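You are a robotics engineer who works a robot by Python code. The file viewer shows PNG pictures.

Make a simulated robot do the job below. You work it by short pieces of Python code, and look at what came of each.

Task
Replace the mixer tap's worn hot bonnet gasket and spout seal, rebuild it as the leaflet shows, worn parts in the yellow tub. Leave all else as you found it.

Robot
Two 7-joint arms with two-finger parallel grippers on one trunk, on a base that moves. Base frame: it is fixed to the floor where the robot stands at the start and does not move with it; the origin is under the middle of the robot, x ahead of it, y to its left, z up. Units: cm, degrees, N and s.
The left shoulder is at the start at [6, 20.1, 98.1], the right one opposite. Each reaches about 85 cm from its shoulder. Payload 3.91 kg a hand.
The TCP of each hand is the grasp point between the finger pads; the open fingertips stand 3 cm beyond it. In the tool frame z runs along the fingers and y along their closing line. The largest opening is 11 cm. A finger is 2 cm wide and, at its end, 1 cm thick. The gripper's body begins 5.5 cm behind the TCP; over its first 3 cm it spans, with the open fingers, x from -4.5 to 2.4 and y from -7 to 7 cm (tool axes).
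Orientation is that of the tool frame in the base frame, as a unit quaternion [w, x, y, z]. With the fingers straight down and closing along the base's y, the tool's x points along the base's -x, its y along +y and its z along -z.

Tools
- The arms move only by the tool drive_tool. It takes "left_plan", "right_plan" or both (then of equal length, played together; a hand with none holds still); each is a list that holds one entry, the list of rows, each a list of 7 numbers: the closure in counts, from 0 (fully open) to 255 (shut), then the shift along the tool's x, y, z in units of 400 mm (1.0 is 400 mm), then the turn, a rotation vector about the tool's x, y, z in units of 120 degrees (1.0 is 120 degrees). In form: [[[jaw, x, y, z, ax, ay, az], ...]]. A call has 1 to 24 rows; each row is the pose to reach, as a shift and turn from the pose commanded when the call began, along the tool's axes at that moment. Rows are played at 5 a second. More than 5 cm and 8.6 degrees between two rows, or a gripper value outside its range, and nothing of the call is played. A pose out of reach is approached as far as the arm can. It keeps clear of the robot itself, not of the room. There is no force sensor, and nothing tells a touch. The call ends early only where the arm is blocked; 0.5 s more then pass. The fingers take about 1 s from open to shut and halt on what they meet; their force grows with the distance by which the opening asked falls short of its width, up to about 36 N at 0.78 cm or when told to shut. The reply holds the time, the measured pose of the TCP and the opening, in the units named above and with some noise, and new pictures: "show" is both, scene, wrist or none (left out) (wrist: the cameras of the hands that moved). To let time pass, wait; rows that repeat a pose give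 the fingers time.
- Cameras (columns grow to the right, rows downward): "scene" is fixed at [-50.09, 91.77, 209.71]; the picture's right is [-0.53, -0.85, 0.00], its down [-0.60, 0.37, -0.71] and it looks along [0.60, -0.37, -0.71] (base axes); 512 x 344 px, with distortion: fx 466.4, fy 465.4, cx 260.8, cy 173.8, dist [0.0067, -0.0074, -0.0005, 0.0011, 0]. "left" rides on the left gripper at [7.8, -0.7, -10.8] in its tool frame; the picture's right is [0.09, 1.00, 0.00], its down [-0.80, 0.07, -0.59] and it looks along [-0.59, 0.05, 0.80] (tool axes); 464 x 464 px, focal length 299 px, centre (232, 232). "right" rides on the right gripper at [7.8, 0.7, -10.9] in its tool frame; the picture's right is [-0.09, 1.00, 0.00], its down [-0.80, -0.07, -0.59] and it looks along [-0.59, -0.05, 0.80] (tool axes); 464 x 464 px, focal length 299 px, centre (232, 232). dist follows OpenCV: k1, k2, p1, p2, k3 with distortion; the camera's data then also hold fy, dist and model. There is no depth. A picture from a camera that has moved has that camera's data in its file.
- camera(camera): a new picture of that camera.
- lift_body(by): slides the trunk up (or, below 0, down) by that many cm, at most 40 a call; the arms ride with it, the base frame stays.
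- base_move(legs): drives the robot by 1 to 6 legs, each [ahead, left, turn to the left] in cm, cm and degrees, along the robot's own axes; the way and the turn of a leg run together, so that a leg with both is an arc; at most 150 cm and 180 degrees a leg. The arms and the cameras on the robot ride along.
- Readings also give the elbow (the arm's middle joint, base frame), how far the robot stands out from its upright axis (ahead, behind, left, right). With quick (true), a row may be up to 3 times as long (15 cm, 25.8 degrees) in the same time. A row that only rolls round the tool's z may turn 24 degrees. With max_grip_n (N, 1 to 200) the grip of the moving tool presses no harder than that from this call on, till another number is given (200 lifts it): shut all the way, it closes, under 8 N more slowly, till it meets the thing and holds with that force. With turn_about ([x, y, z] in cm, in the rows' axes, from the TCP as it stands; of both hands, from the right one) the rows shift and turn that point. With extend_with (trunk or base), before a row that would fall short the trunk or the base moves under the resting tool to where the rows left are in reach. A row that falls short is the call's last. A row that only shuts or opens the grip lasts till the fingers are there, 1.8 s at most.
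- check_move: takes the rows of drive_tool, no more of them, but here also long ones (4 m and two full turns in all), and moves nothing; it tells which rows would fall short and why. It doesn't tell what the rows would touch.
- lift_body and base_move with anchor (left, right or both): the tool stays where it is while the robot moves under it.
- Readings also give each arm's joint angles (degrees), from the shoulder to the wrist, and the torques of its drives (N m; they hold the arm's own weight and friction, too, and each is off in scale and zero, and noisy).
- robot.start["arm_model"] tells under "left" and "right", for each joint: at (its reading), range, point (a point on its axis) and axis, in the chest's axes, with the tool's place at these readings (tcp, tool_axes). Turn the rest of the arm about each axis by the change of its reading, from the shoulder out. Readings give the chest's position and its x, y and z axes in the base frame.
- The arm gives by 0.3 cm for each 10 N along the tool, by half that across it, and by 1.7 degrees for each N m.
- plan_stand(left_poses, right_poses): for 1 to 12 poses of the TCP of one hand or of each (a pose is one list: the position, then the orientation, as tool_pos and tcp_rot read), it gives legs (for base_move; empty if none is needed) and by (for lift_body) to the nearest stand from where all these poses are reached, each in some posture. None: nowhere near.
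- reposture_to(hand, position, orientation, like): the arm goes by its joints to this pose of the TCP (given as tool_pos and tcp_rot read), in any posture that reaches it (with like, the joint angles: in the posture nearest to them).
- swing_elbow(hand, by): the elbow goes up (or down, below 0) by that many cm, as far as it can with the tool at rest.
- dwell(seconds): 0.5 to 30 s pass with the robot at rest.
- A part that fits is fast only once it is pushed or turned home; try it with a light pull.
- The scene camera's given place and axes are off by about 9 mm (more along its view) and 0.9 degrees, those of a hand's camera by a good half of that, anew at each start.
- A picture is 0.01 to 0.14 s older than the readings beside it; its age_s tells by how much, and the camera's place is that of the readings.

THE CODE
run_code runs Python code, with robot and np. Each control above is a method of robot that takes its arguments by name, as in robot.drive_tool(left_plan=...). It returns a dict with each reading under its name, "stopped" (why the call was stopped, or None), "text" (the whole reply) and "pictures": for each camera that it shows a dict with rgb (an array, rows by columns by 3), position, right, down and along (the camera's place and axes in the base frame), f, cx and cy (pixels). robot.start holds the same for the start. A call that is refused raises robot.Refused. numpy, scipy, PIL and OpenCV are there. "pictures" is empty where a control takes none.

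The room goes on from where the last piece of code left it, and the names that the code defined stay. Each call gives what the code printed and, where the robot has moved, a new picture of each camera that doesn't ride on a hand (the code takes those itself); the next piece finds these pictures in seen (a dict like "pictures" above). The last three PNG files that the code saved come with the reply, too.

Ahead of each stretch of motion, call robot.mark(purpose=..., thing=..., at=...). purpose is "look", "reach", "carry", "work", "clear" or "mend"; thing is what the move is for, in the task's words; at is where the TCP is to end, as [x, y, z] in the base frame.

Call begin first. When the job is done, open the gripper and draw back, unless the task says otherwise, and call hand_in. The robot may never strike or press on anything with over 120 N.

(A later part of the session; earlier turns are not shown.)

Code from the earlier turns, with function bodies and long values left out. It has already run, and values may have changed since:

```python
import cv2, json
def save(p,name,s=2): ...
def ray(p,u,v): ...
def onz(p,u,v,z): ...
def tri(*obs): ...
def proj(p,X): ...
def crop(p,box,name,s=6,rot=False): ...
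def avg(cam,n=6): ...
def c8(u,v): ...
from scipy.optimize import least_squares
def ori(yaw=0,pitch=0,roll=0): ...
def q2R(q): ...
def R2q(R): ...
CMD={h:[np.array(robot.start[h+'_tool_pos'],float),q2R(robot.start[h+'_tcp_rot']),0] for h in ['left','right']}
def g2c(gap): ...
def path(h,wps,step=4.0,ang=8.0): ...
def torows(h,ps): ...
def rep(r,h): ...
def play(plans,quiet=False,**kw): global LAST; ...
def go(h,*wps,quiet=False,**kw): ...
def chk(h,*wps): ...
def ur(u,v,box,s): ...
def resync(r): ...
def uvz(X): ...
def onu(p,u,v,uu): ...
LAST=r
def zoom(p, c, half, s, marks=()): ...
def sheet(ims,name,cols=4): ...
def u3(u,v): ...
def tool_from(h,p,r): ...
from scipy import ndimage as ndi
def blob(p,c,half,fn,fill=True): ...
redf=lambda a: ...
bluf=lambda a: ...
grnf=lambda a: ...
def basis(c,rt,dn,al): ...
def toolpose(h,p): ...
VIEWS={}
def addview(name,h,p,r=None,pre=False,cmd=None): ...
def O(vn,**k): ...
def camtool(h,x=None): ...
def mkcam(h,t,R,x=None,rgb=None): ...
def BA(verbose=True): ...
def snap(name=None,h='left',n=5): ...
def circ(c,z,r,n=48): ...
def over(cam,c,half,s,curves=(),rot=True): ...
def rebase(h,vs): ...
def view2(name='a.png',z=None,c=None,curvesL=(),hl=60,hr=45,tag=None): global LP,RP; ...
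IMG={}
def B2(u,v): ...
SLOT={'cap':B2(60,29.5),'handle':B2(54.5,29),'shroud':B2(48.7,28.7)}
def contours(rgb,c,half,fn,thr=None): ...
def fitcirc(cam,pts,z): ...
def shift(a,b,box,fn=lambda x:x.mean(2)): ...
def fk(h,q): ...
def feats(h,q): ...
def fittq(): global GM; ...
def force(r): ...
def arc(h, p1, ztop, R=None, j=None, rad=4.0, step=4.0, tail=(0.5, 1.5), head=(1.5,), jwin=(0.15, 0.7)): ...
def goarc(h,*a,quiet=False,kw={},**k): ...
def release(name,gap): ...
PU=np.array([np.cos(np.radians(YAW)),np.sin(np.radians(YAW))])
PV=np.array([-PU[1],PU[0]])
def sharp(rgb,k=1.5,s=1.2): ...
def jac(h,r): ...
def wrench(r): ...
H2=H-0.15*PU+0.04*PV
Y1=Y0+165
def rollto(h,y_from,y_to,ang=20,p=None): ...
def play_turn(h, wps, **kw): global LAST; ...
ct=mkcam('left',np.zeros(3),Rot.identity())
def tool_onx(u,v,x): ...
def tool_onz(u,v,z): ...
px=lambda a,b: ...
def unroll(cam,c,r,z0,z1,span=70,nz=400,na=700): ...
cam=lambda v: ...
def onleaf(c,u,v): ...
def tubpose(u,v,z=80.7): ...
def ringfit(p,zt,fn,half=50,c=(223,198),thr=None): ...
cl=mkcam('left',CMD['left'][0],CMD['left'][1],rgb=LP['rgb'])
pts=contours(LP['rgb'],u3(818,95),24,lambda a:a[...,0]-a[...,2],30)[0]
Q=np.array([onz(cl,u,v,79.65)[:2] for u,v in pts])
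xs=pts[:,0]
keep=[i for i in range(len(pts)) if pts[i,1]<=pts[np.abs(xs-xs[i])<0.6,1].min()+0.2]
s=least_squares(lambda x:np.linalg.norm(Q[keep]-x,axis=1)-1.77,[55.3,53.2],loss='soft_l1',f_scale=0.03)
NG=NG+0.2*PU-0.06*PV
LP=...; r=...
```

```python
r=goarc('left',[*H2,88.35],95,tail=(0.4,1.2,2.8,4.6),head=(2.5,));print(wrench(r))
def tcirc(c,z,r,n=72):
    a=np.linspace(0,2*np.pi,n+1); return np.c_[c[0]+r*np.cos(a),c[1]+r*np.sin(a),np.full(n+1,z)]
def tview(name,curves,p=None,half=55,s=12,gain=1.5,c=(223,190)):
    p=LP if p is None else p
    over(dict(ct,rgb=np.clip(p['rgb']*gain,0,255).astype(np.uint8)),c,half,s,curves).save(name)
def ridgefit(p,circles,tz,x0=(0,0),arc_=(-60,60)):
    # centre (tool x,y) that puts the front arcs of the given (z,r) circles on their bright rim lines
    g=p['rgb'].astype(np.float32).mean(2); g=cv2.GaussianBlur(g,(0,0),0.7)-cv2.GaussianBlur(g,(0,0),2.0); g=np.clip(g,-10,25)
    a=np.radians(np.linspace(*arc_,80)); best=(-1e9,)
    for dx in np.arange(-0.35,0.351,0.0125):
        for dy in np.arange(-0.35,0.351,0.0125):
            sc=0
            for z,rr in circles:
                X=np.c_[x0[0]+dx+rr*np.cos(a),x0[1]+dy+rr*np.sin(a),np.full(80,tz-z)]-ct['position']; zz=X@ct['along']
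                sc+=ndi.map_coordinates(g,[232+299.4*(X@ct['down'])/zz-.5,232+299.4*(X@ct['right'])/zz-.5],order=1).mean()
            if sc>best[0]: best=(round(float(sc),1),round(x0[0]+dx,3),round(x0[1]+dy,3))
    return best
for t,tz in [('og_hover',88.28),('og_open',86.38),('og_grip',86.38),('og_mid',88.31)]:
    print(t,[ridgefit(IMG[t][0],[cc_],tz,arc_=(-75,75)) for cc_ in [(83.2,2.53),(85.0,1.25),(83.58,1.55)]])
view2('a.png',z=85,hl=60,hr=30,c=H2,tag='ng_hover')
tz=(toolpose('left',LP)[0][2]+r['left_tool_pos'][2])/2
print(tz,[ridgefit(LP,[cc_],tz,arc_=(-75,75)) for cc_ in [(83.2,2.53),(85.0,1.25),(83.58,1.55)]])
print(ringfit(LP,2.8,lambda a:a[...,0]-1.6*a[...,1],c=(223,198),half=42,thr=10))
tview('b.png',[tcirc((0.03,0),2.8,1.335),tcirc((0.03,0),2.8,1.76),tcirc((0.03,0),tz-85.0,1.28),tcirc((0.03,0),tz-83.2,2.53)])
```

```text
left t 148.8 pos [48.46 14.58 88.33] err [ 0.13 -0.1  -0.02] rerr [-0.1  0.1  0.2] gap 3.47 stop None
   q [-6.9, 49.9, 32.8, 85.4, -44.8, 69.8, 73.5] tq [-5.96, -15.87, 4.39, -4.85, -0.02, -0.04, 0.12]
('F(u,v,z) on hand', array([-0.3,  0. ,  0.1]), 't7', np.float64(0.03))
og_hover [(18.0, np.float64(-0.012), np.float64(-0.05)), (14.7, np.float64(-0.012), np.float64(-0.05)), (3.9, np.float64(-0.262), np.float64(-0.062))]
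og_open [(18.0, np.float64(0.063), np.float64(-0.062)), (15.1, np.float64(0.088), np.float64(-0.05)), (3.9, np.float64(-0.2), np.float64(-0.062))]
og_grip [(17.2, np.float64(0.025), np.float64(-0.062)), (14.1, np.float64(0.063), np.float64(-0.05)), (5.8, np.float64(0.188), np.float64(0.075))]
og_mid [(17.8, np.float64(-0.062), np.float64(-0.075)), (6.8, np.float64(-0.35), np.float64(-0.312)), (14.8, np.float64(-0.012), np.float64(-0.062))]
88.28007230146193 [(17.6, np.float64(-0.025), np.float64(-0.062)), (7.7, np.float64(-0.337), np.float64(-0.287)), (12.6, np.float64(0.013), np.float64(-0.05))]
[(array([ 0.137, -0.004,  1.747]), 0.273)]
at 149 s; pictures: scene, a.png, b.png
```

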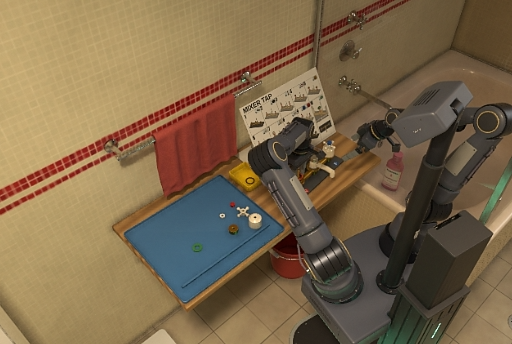

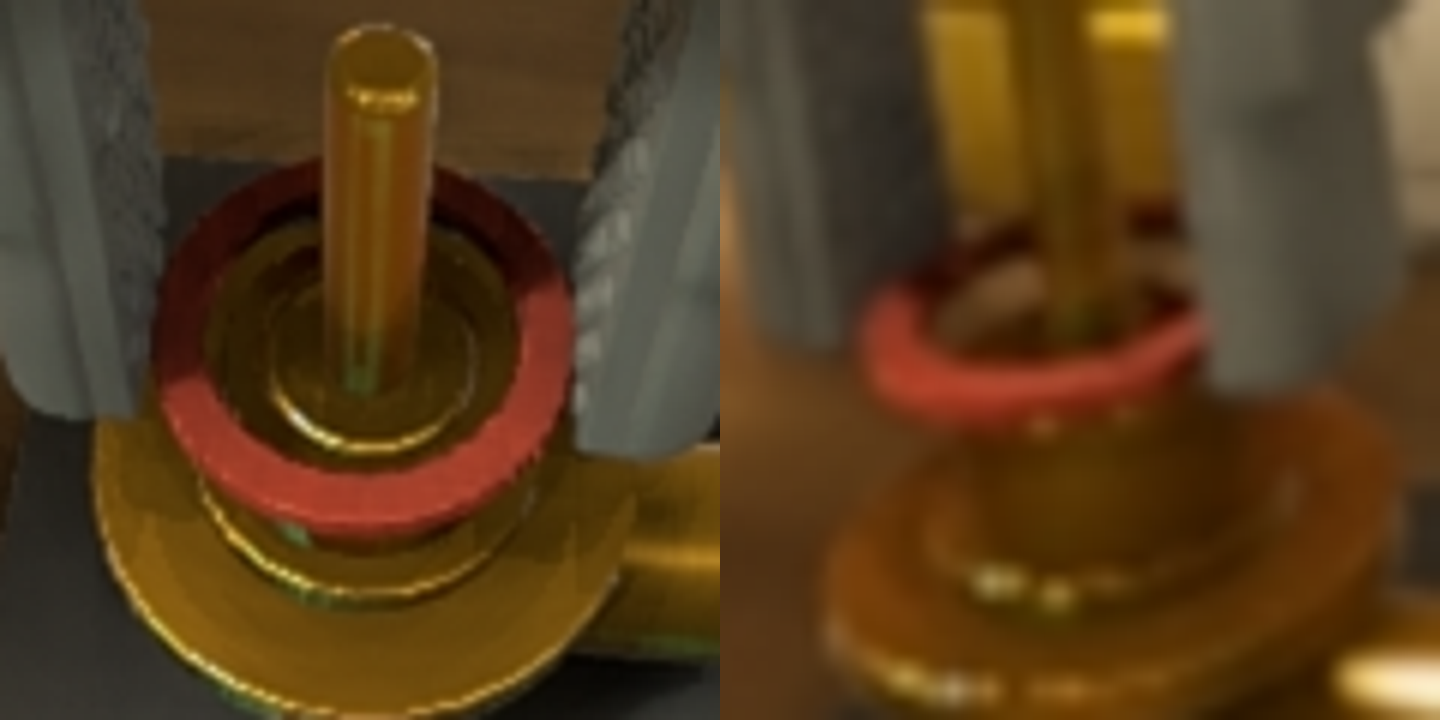

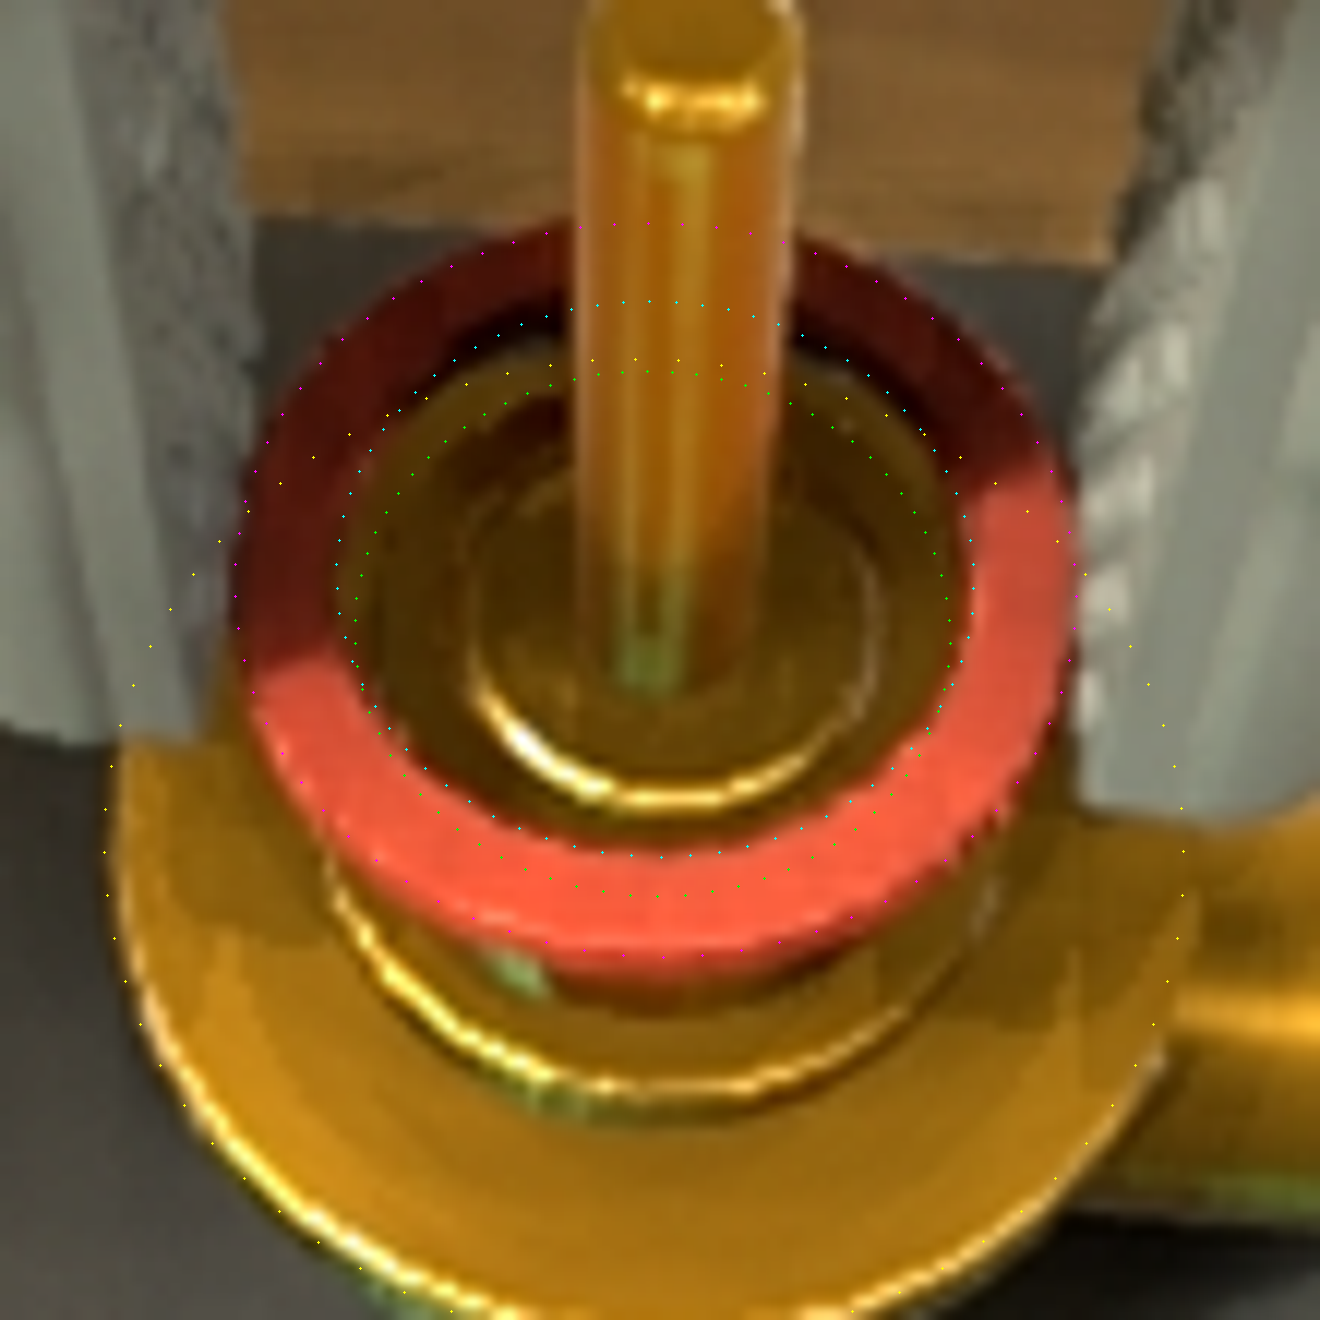

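```python
H3=H2-0.055*PV
robot.mark(purpose='work',thing='new bonnet gasket',at=[*H3,86.55])
r=go('left',dict(p=[*H3,88.2],n=1),dict(p=[*H3,87.6],n=4));w=wrench(r);print(w)
view2('a.png',z=85,hl=60,hr=30,c=H2,tag='ng_1')
tz=(toolpose('left',LP)[0][2]+r['left_tool_pos'][2])/2
print(tz,[ridgefit(LP,[cc_],tz,arc_=(-75,75)) for cc_ in [(83.2,2.53),(85.0,1.25),(83.58,1.55)]])
```

```text
left t 150.1 pos [48.49 14.54 87.74] err [ 0.14 -0.09  0.14] rerr [ 0.  -0.   0.2] gap 3.52 stop None
   q [-6.9, 50.4, 32.4, 85.7, -45.2, 69.0, 73.8] tq [-5.86, -14.11, 4.02, -4.29, 0.1, -0.02, 0.09]
('F(u,v,z) on hand', array([0.2, 0.2, 3. ]), 't7', np.float64(-0.0))
87.68706496009182 [(17.2, np.float64(-0.025), np.float64(0.0)), (8.7, np.float64(-0.012), np.float64(0.013)), (9.9, np.float64(0.025), np.float64(0.025))]
at 150 s; pictures: scene, a.png
```

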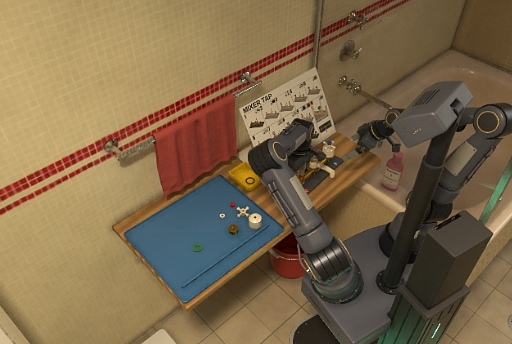

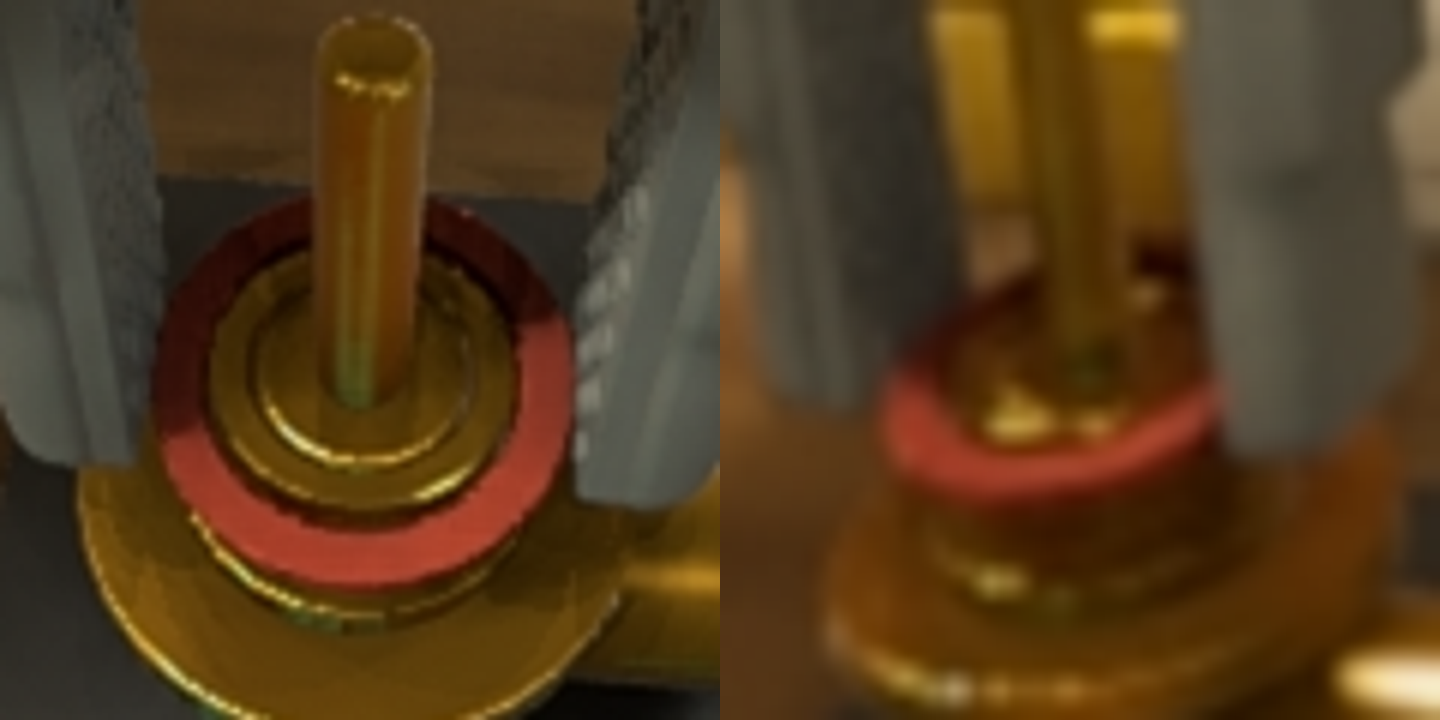

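```python
H3=H3+0.12*PU
r=go('left',dict(p=[*H3,87.62],n=2));w=wrench(r);print(w)
view2('a.png',z=85,hl=60,hr=30,c=H2,tag='ng_2')
tz=(toolpose('left',LP)[0][2]+r['left_tool_pos'][2])/2
print(tz,[ridgefit(LP,[cc_],tz,arc_=(-75,75)) for cc_ in [(83.2,2.53),(85.0,1.25),(83.58,1.55)]])
tview('b.png',[tcirc((0.03,0),2.8,1.335),tcirc((0.03,0),2.8,1.76)])
```

```text
left t 151.0 pos [48.6  14.59 87.59] err [ 0.14 -0.08 -0.03] rerr [-0.1  0.1  0.2] gap 3.52 stop None
   q [-6.8, 50.6, 32.4, 85.4, -45.1, 69.1, 73.5] tq [-6.17, -16.25, 4.46, -4.93, -0.09, -0.02, 0.13]
('F(u,v,z) on hand', array([-0.5, -0.1, -0.6]), 't7', np.float64(0.04))
87.6497790247784 [(17.9, np.float64(0.1), np.float64(0.0)), (6.8, np.float64(-0.287), np.float64(0.038)), (11.1, np.float64(0.138), np.float64(0.025))]
at 151 s; pictures: scene, a.png, b.png
```

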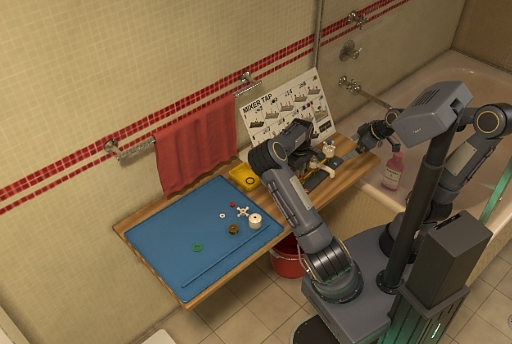

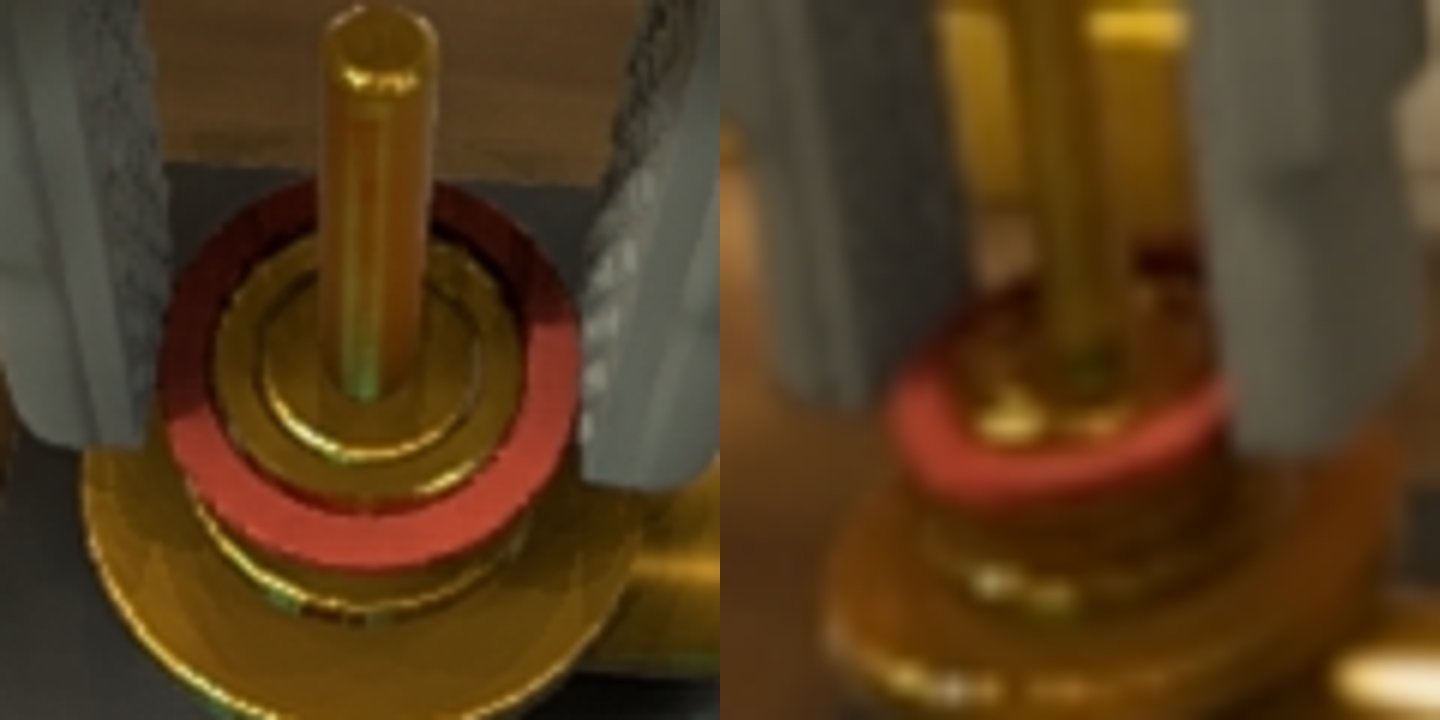

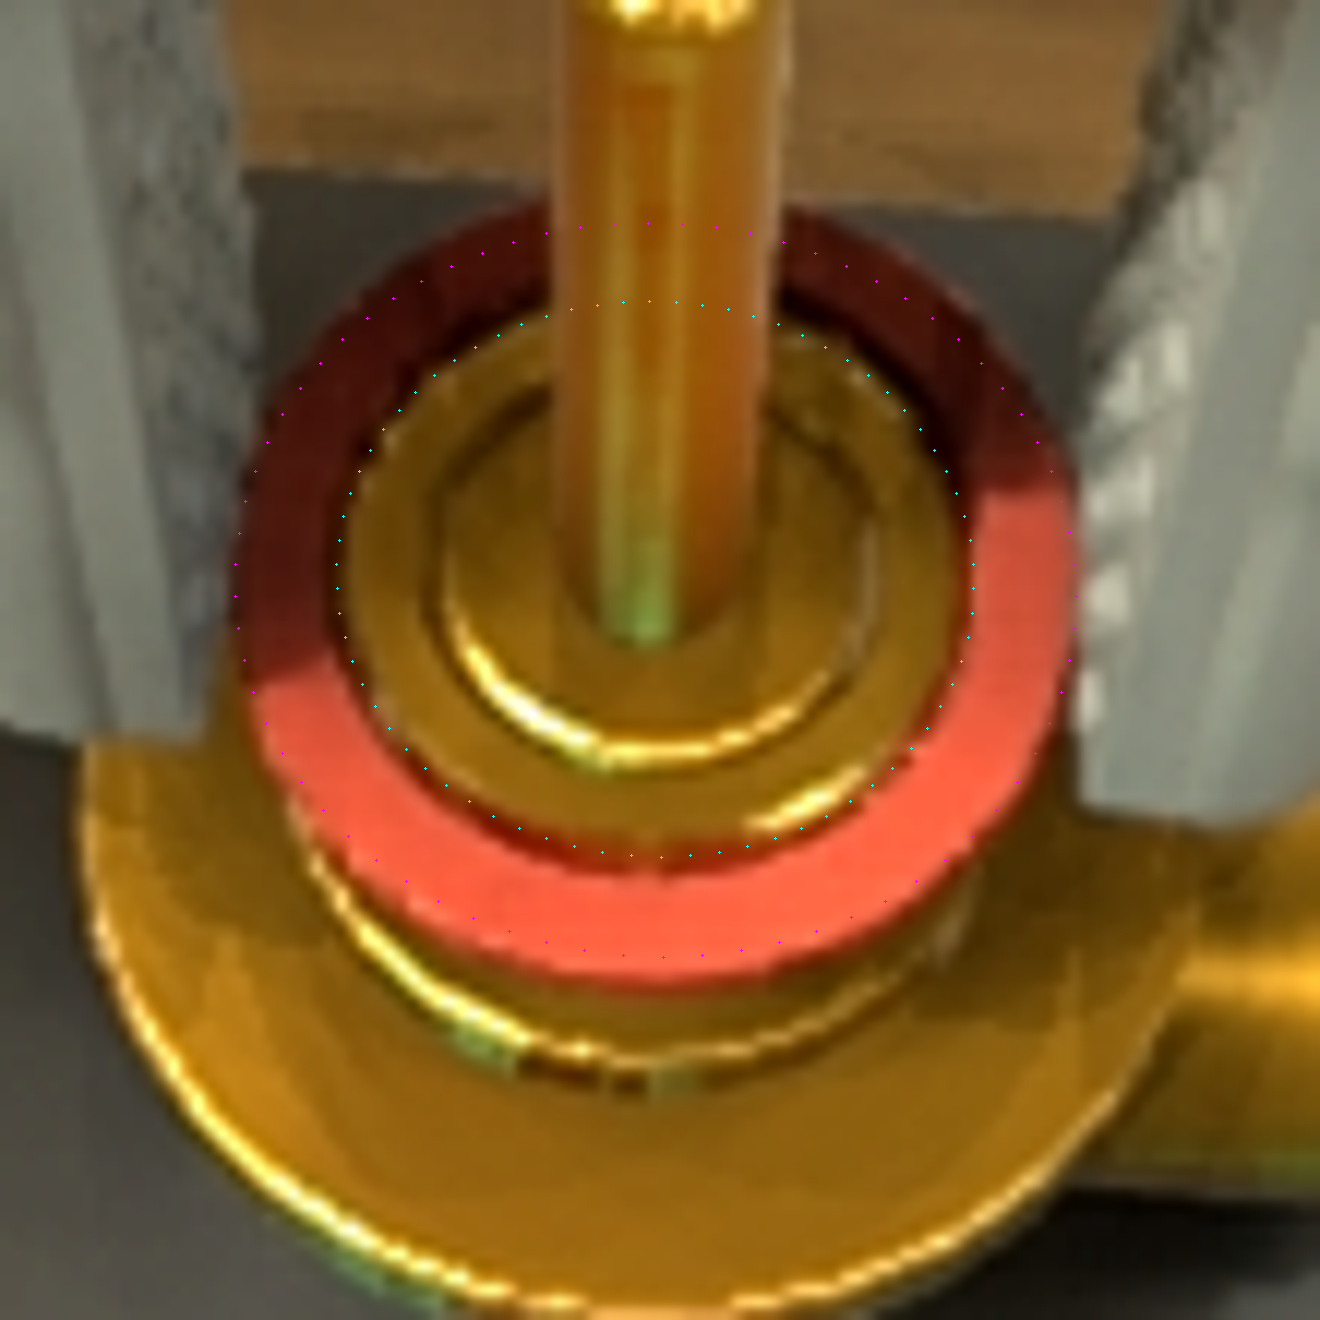

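```python
r=go('left',dict(p=[*H3,87.35],n=2),dict(p=[*(H3-0.03*PU),87.05],n=2));w=wrench(r);print(w)
view2('a.png',z=84.5,hl=60,hr=30,c=H2,tag='ng_3')
tview('b.png',[tcirc((0.03,0),2.8,1.335),tcirc((0.03,0),2.8,1.76)])
```

```text
left t 152.1 pos [48.63 14.63 87.01] err [ 0.2  -0.03 -0.04] rerr [-0.1  0.1  0.2] gap 3.52 stop None
   q [-6.8, 51.0, 32.0, 85.8, -45.4, 68.3, 73.7] tq [-6.04, -15.39, 4.4, -4.9, 0.0, 0.02, 0.08]
('F(u,v,z) on hand', array([-0.2, -0.1,  0.4]), 't7', np.float64(-0.01))
at 152 s; pictures: scene, a.png, b.png
```

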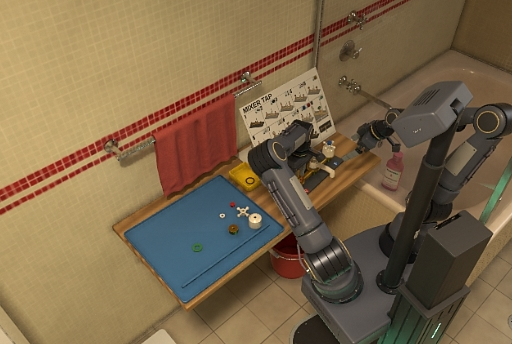

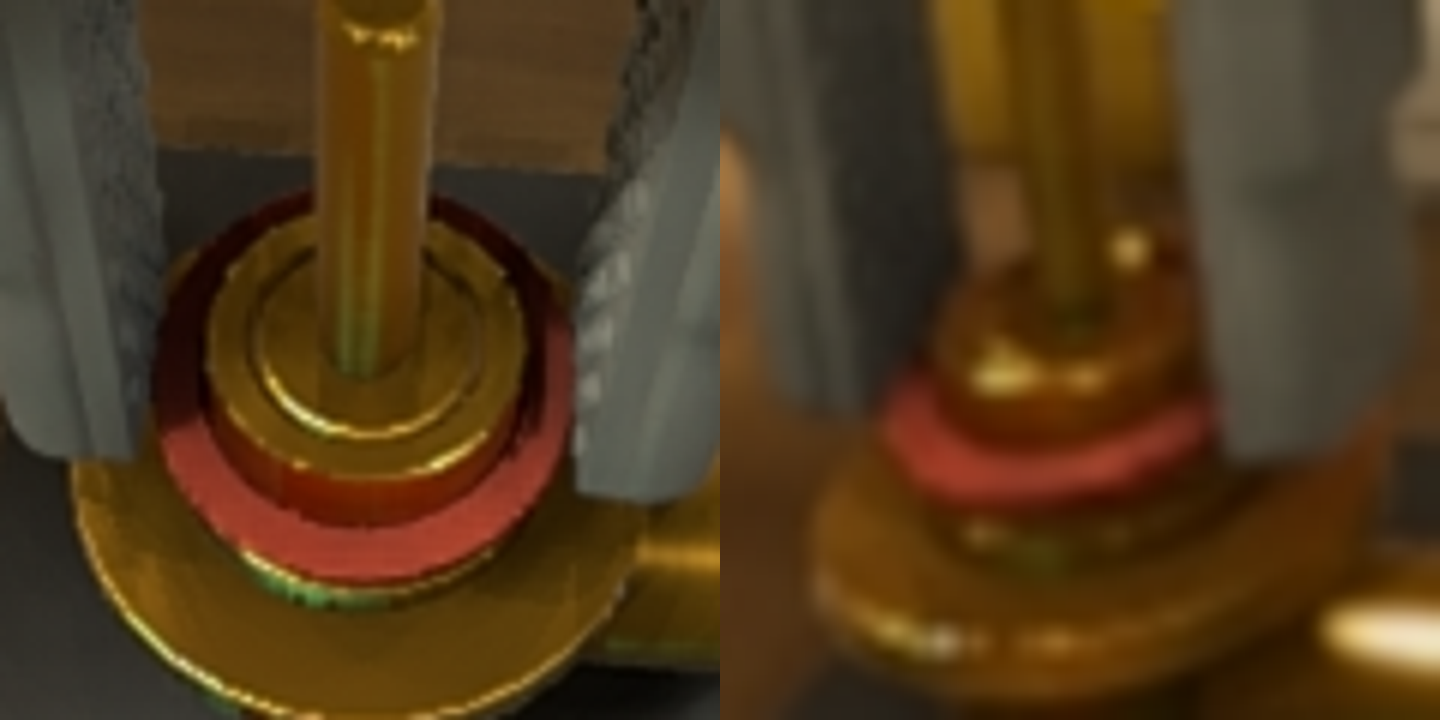

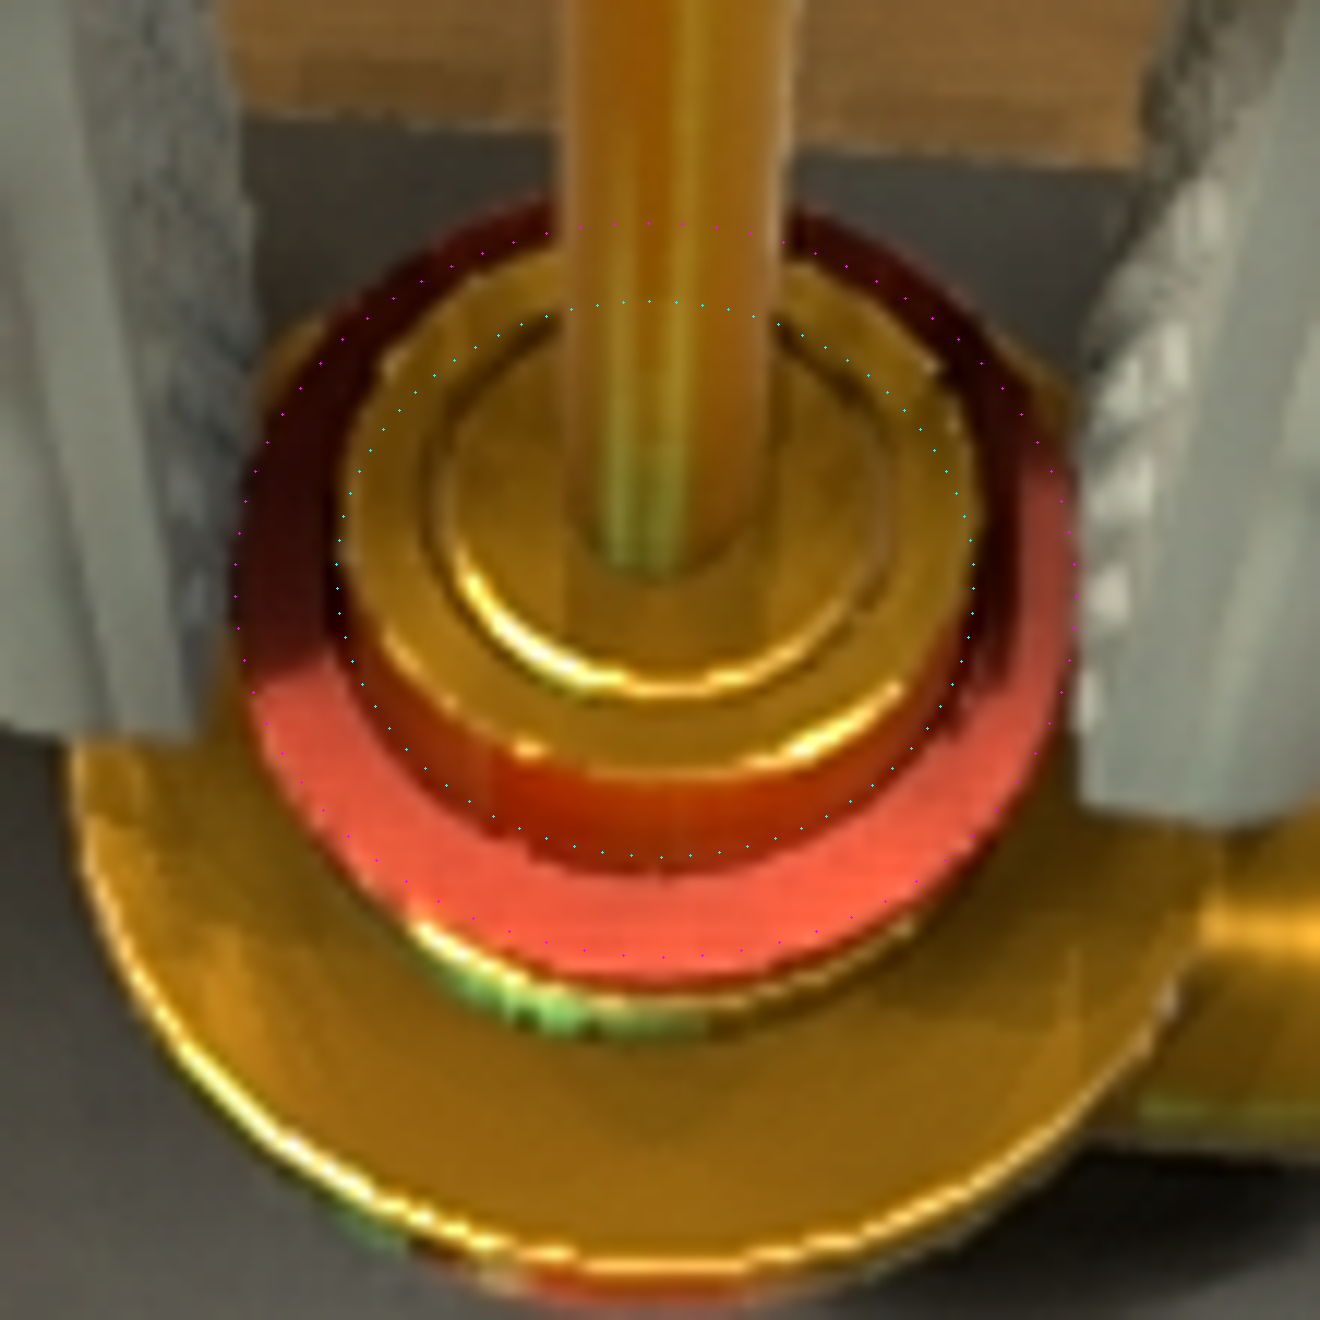

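```python
H3=H3-0.03*PU
r=go('left',dict(p=[*H3,86.35],n=4));w=wrench(r);print(w)
view2('a.png',z=84,hl=60,hr=30,c=H2,tag='ng_4')
tview('b.png',[tcirc((0.03,0),2.8,1.335),tcirc((0.03,0),2.8,1.76)])
```

```text
left t 153.1 pos [48.49 14.51 86.57] err [ 0.06 -0.15  0.22] rerr [-0.1  0.1  0.2] gap 3.5 stop None
   q [-6.8, 51.4, 31.7, 86.0, -45.7, 67.6, 74.0] tq [-6.15, -13.13, 3.12, -4.14, 0.0, 0.08, 0.1]
('F(u,v,z) on hand', array([-0.1, -0.1,  5. ]), 't7', np.float64(0.01))
at 153 s; pictures: scene, a.png, b.png
```

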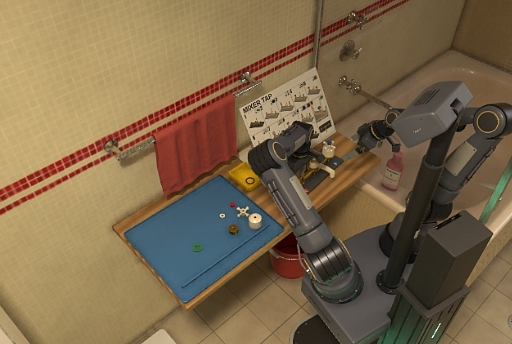

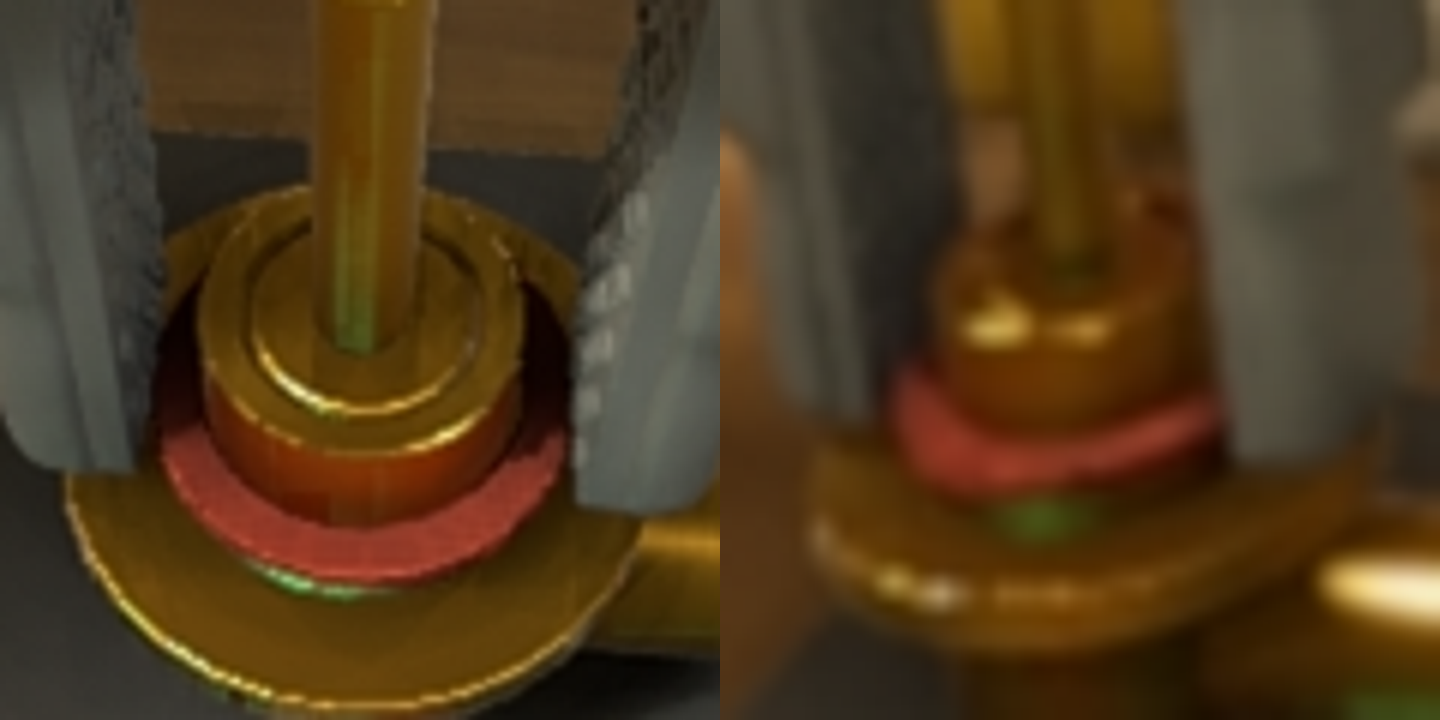

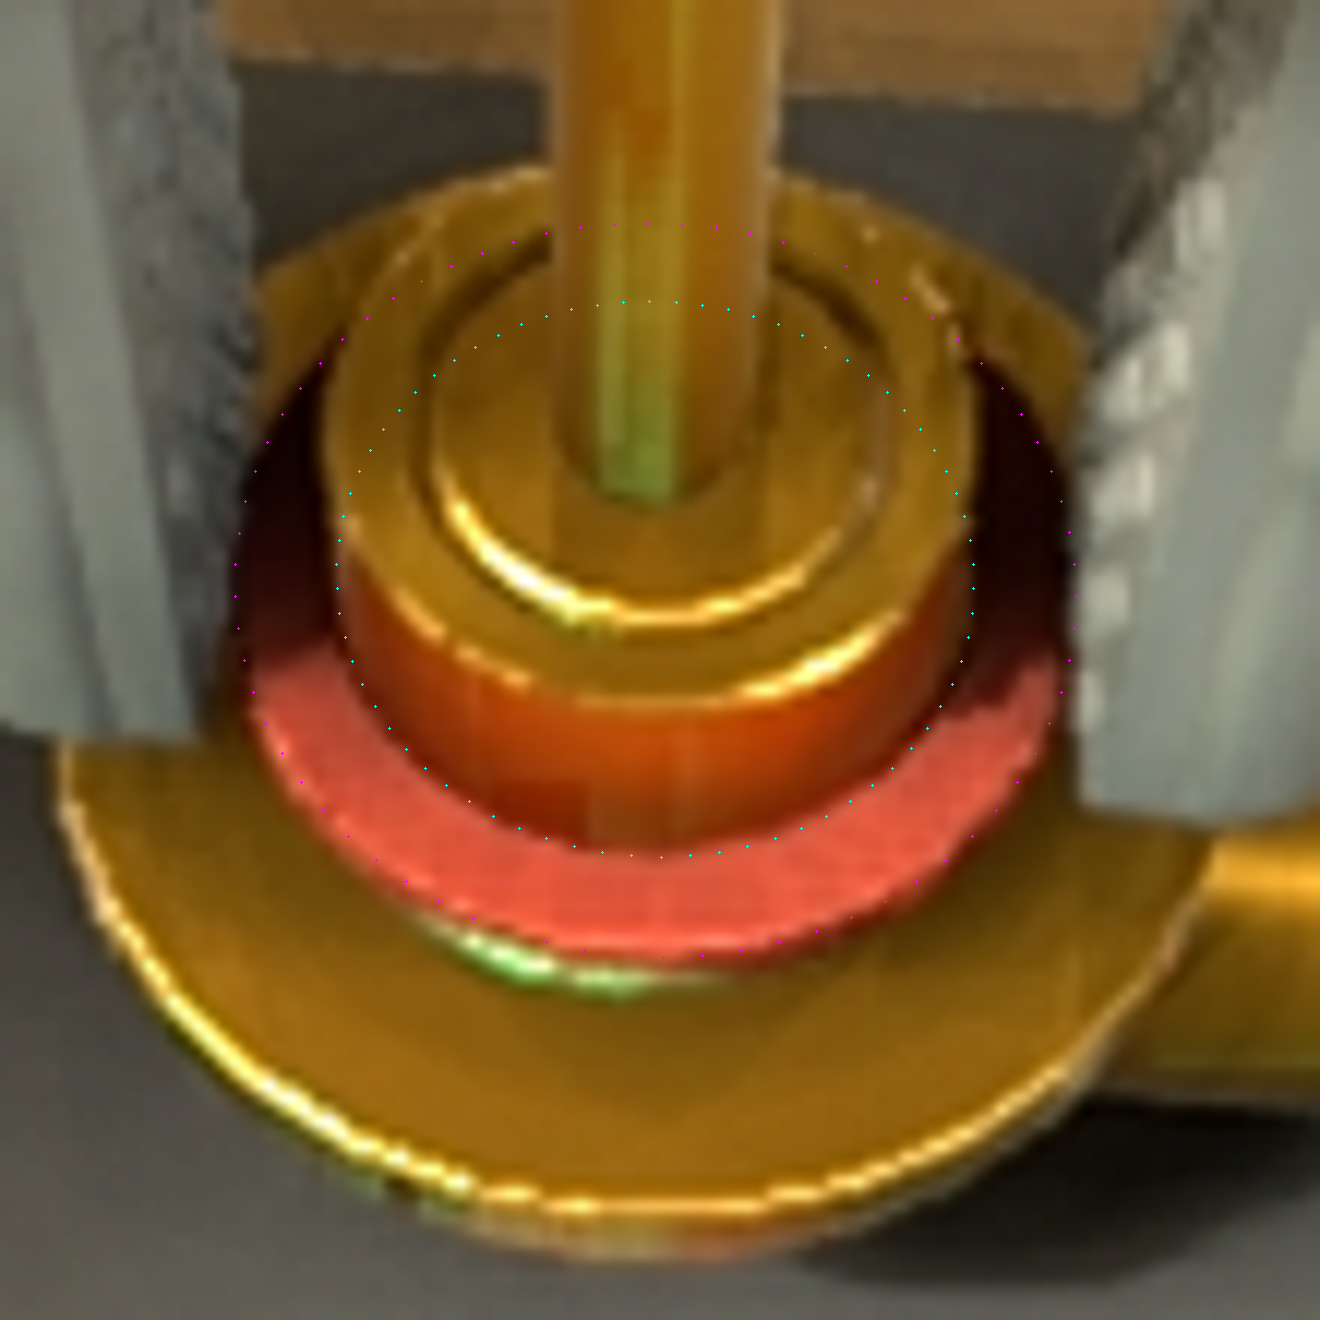

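```python
robot.mark(purpose='clear',thing='new bonnet gasket',at=[*H3,86.55])
r=go('left',dict(p=[*H3,86.55],j=g2c(5.0),n=1,jnow=True));print(wrench(r))
view2('a.png',z=84,hl=60,hr=30,c=H2,tag='ng_done')
BP=np.r_[SLOT['bonnet'],82.7]
robot.mark(purpose='reach',thing='hot bonnet',at=list(BP))
r=goarc('left',BP,94,tail=(0.4,1.2,2.8,5),head=(1.5,4.5));print(wrench(r))
LP=avg('left',5);IMG['bonnet_pick']=(LP,None,list(CMD['left']),dict(LAST))
print(shift(IMG['bonnet_down'][0]['rgb'],LP['rgb'],(200,185,245,230)))
crop(LP,(123,110,323,280),'b.png',5,rot=True)
```

```text
left t 153.9 pos [48.46 14.51 86.54] err [ 0.03 -0.15 -0.01] rerr [-0.2 -0.3  0.2] gap 4.99 stop None
   q [-6.7, 51.1, 31.6, 86.5, -45.9, 67.0, 74.2] tq [-6.08, -15.93, 4.77, -4.64, 0.09, 0.08, 0.05]
('F(u,v,z) on hand', array([ 0.4, -0.3, -0.7]), 't7', np.float64(-0.04))
left t 157.5 pos [42.2  45.86 82.56] err [-0.04 -0.15 -0.14] rerr [-0.1  0.1  0.2] gap 4.99 stop None
   q [36.2, 28.5, 27.9, 107.9, -43.6, 51.1, 35.8] tq [-4.96, -13.3, 3.33, -4.09, -0.03, -0.04, 0.12]
('F(u,v,z) on hand', array([-0.3, -0. ,  0.4]), 't7', np.float64(0.03))
(array([0.68, 3.36]), 0.947)
at 158 s; pictures: scene, a.png, b.png
```

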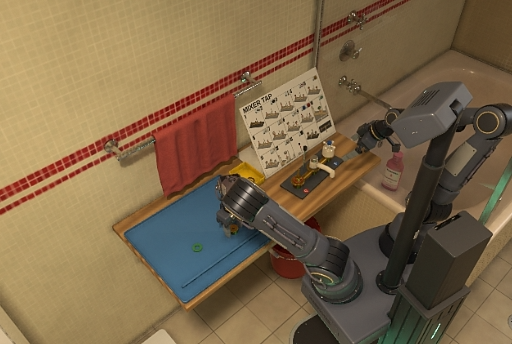

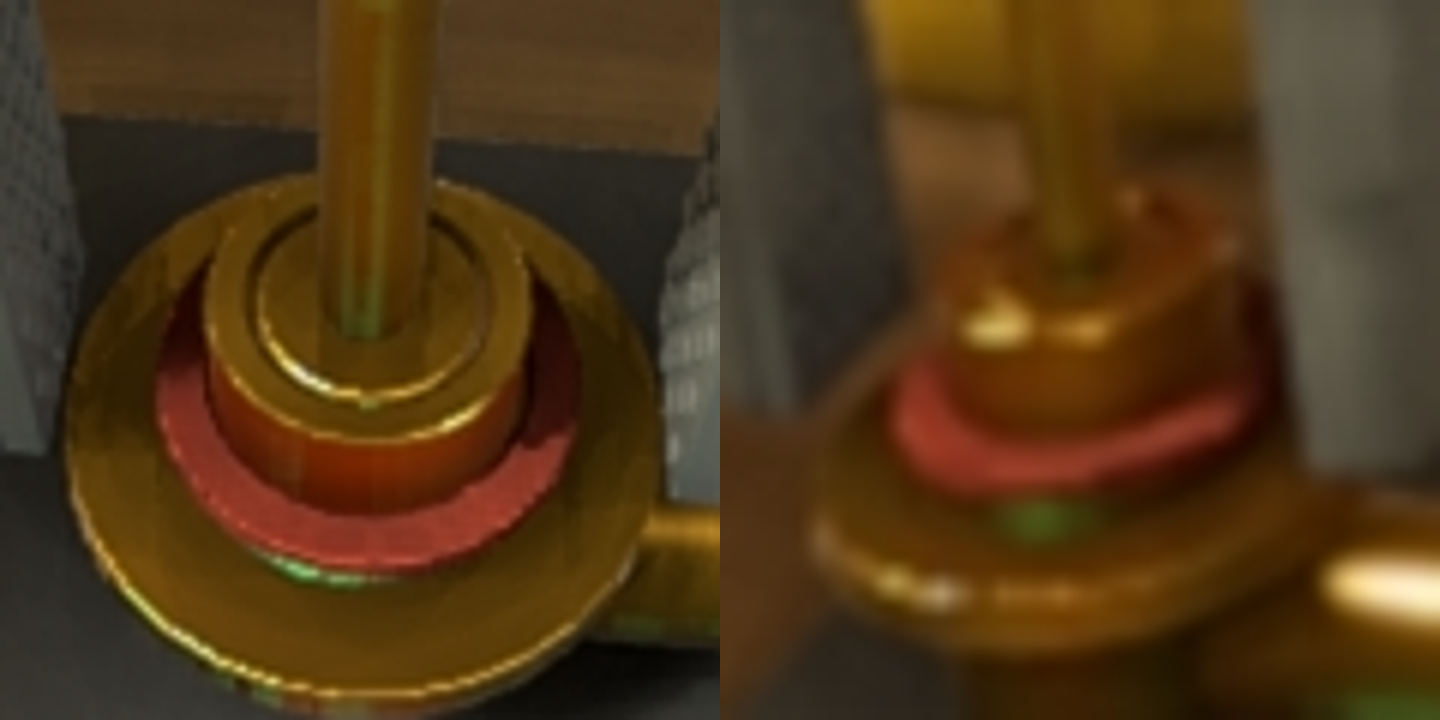

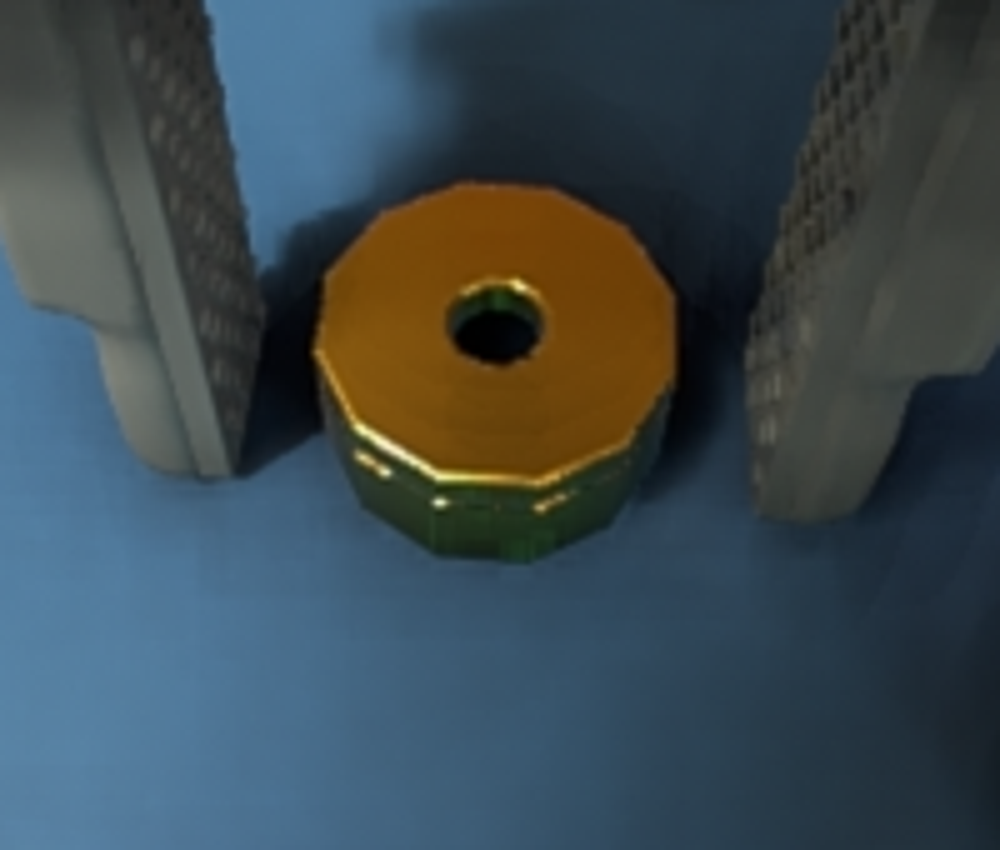

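```python
BP=BP+np.r_[0.13*PU,0]
r=go('left',dict(p=BP,j=255,n=1),max_grip_n=200);print(wrench(r))
LP=avg('left',5);IMG['bonnet_pick2']=(LP,None,list(CMD['left']),dict(LAST))
print('in hand vs before',shift(IMG['bonnet_down'][0]['rgb'],LP['rgb'],(200,185,245,230)))
for t in ['bonnet_t165','bonnet_t405','bonnet_t615','bonnet_t705','bonnet_t915','bonnet_t1005','bonnet_t1095','bonnet_up']:
    tz=(toolpose('left',IMG[t][0])[0][2]+IMG[t][3]['left_tool_pos'][2])/2
    print(t,round(tz,2),ridgefit(IMG[t][0],[(83.2,2.53)],tz,arc_=(-65,65)))
robot.mark(purpose='carry',thing='hot bonnet',at=[*H2,87.6])
r=goarc('left',[*H2,91.6],94.5,R=ori(Y1),tail=(0.5,1.5),head=(1.5,4));print(wrench(r))
view2('a.png',z=87,hl=90,hr=45,c=H2,tag='bonnet_hover')
tz=(toolpose('left',LP)[0][2]+r['left_tool_pos'][2])/2
print(tz,[ridgefit(LP,[cc_],tz,arc_=(-65,65)) for cc_ in [(83.2,2.53),(85.0,1.25)]])
```

```text
left t 158.5 pos [42.4  45.89 82.57] err [ 0.04 -0.16 -0.13] rerr [-0.1  0.2  0.2] gap 3.35 stop None
   q [36.1, 28.7, 28.0, 107.4, -43.4, 51.5, 35.6] tq [-4.75, -13.45, 3.6, -4.53, 0.02, 0.03, 0.09]
('F(u,v,z) on hand', array([-0. , -0.1, -0.8]), 't7', np.float64(-0.0))
in hand vs before (array([-0.09,  0.35]), 0.985)
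bonnet_t165 87.14 (7.6, np.float64(-0.162), np.float64(0.0))
bonnet_t405 87.34 (7.0, np.float64(-0.175), np.float64(0.0))
bonnet_t615 87.4 (17.8, np.float64(-0.025), np.float64(0.0))
bonnet_t705 87.46 (7.1, np.float64(-0.1), np.float64(-0.012))
bonnet_t915 87.54 (17.6, np.float64(-0.012), np.float64(0.0))
bonnet_t1005 87.61 (7.8, np.float64(-0.087), np.float64(0.0))
bonnet_t1095 87.82 (7.2, np.float64(-0.075), np.float64(-0.025))
bonnet_up 93.96 (12.5, np.float64(-0.1), np.float64(-0.037))
left t 162.2 pos [48.37 14.58 91.64] err [ 0.04 -0.1   0.04] rerr [-0.1  0.1 -0. ] gap 3.35 stop None
   q [-15.1, 44.4, 21.4, 83.3, -33.9, 69.8, 156.3] tq [-5.82, -15.76, 3.59, -5.74, -0.06, -0.06, 0.1]
('F(u,v,z) on hand', array([-0.5,  0. , -0.5]), 't7', np.float64(0.01))
91.6498040975525 [(10.5, np.float64(-0.037), np.float64(-0.025)), (7.5, np.float64(0.0), np.float64(0.025))]
at 162 s; pictures: scene, a.png
```

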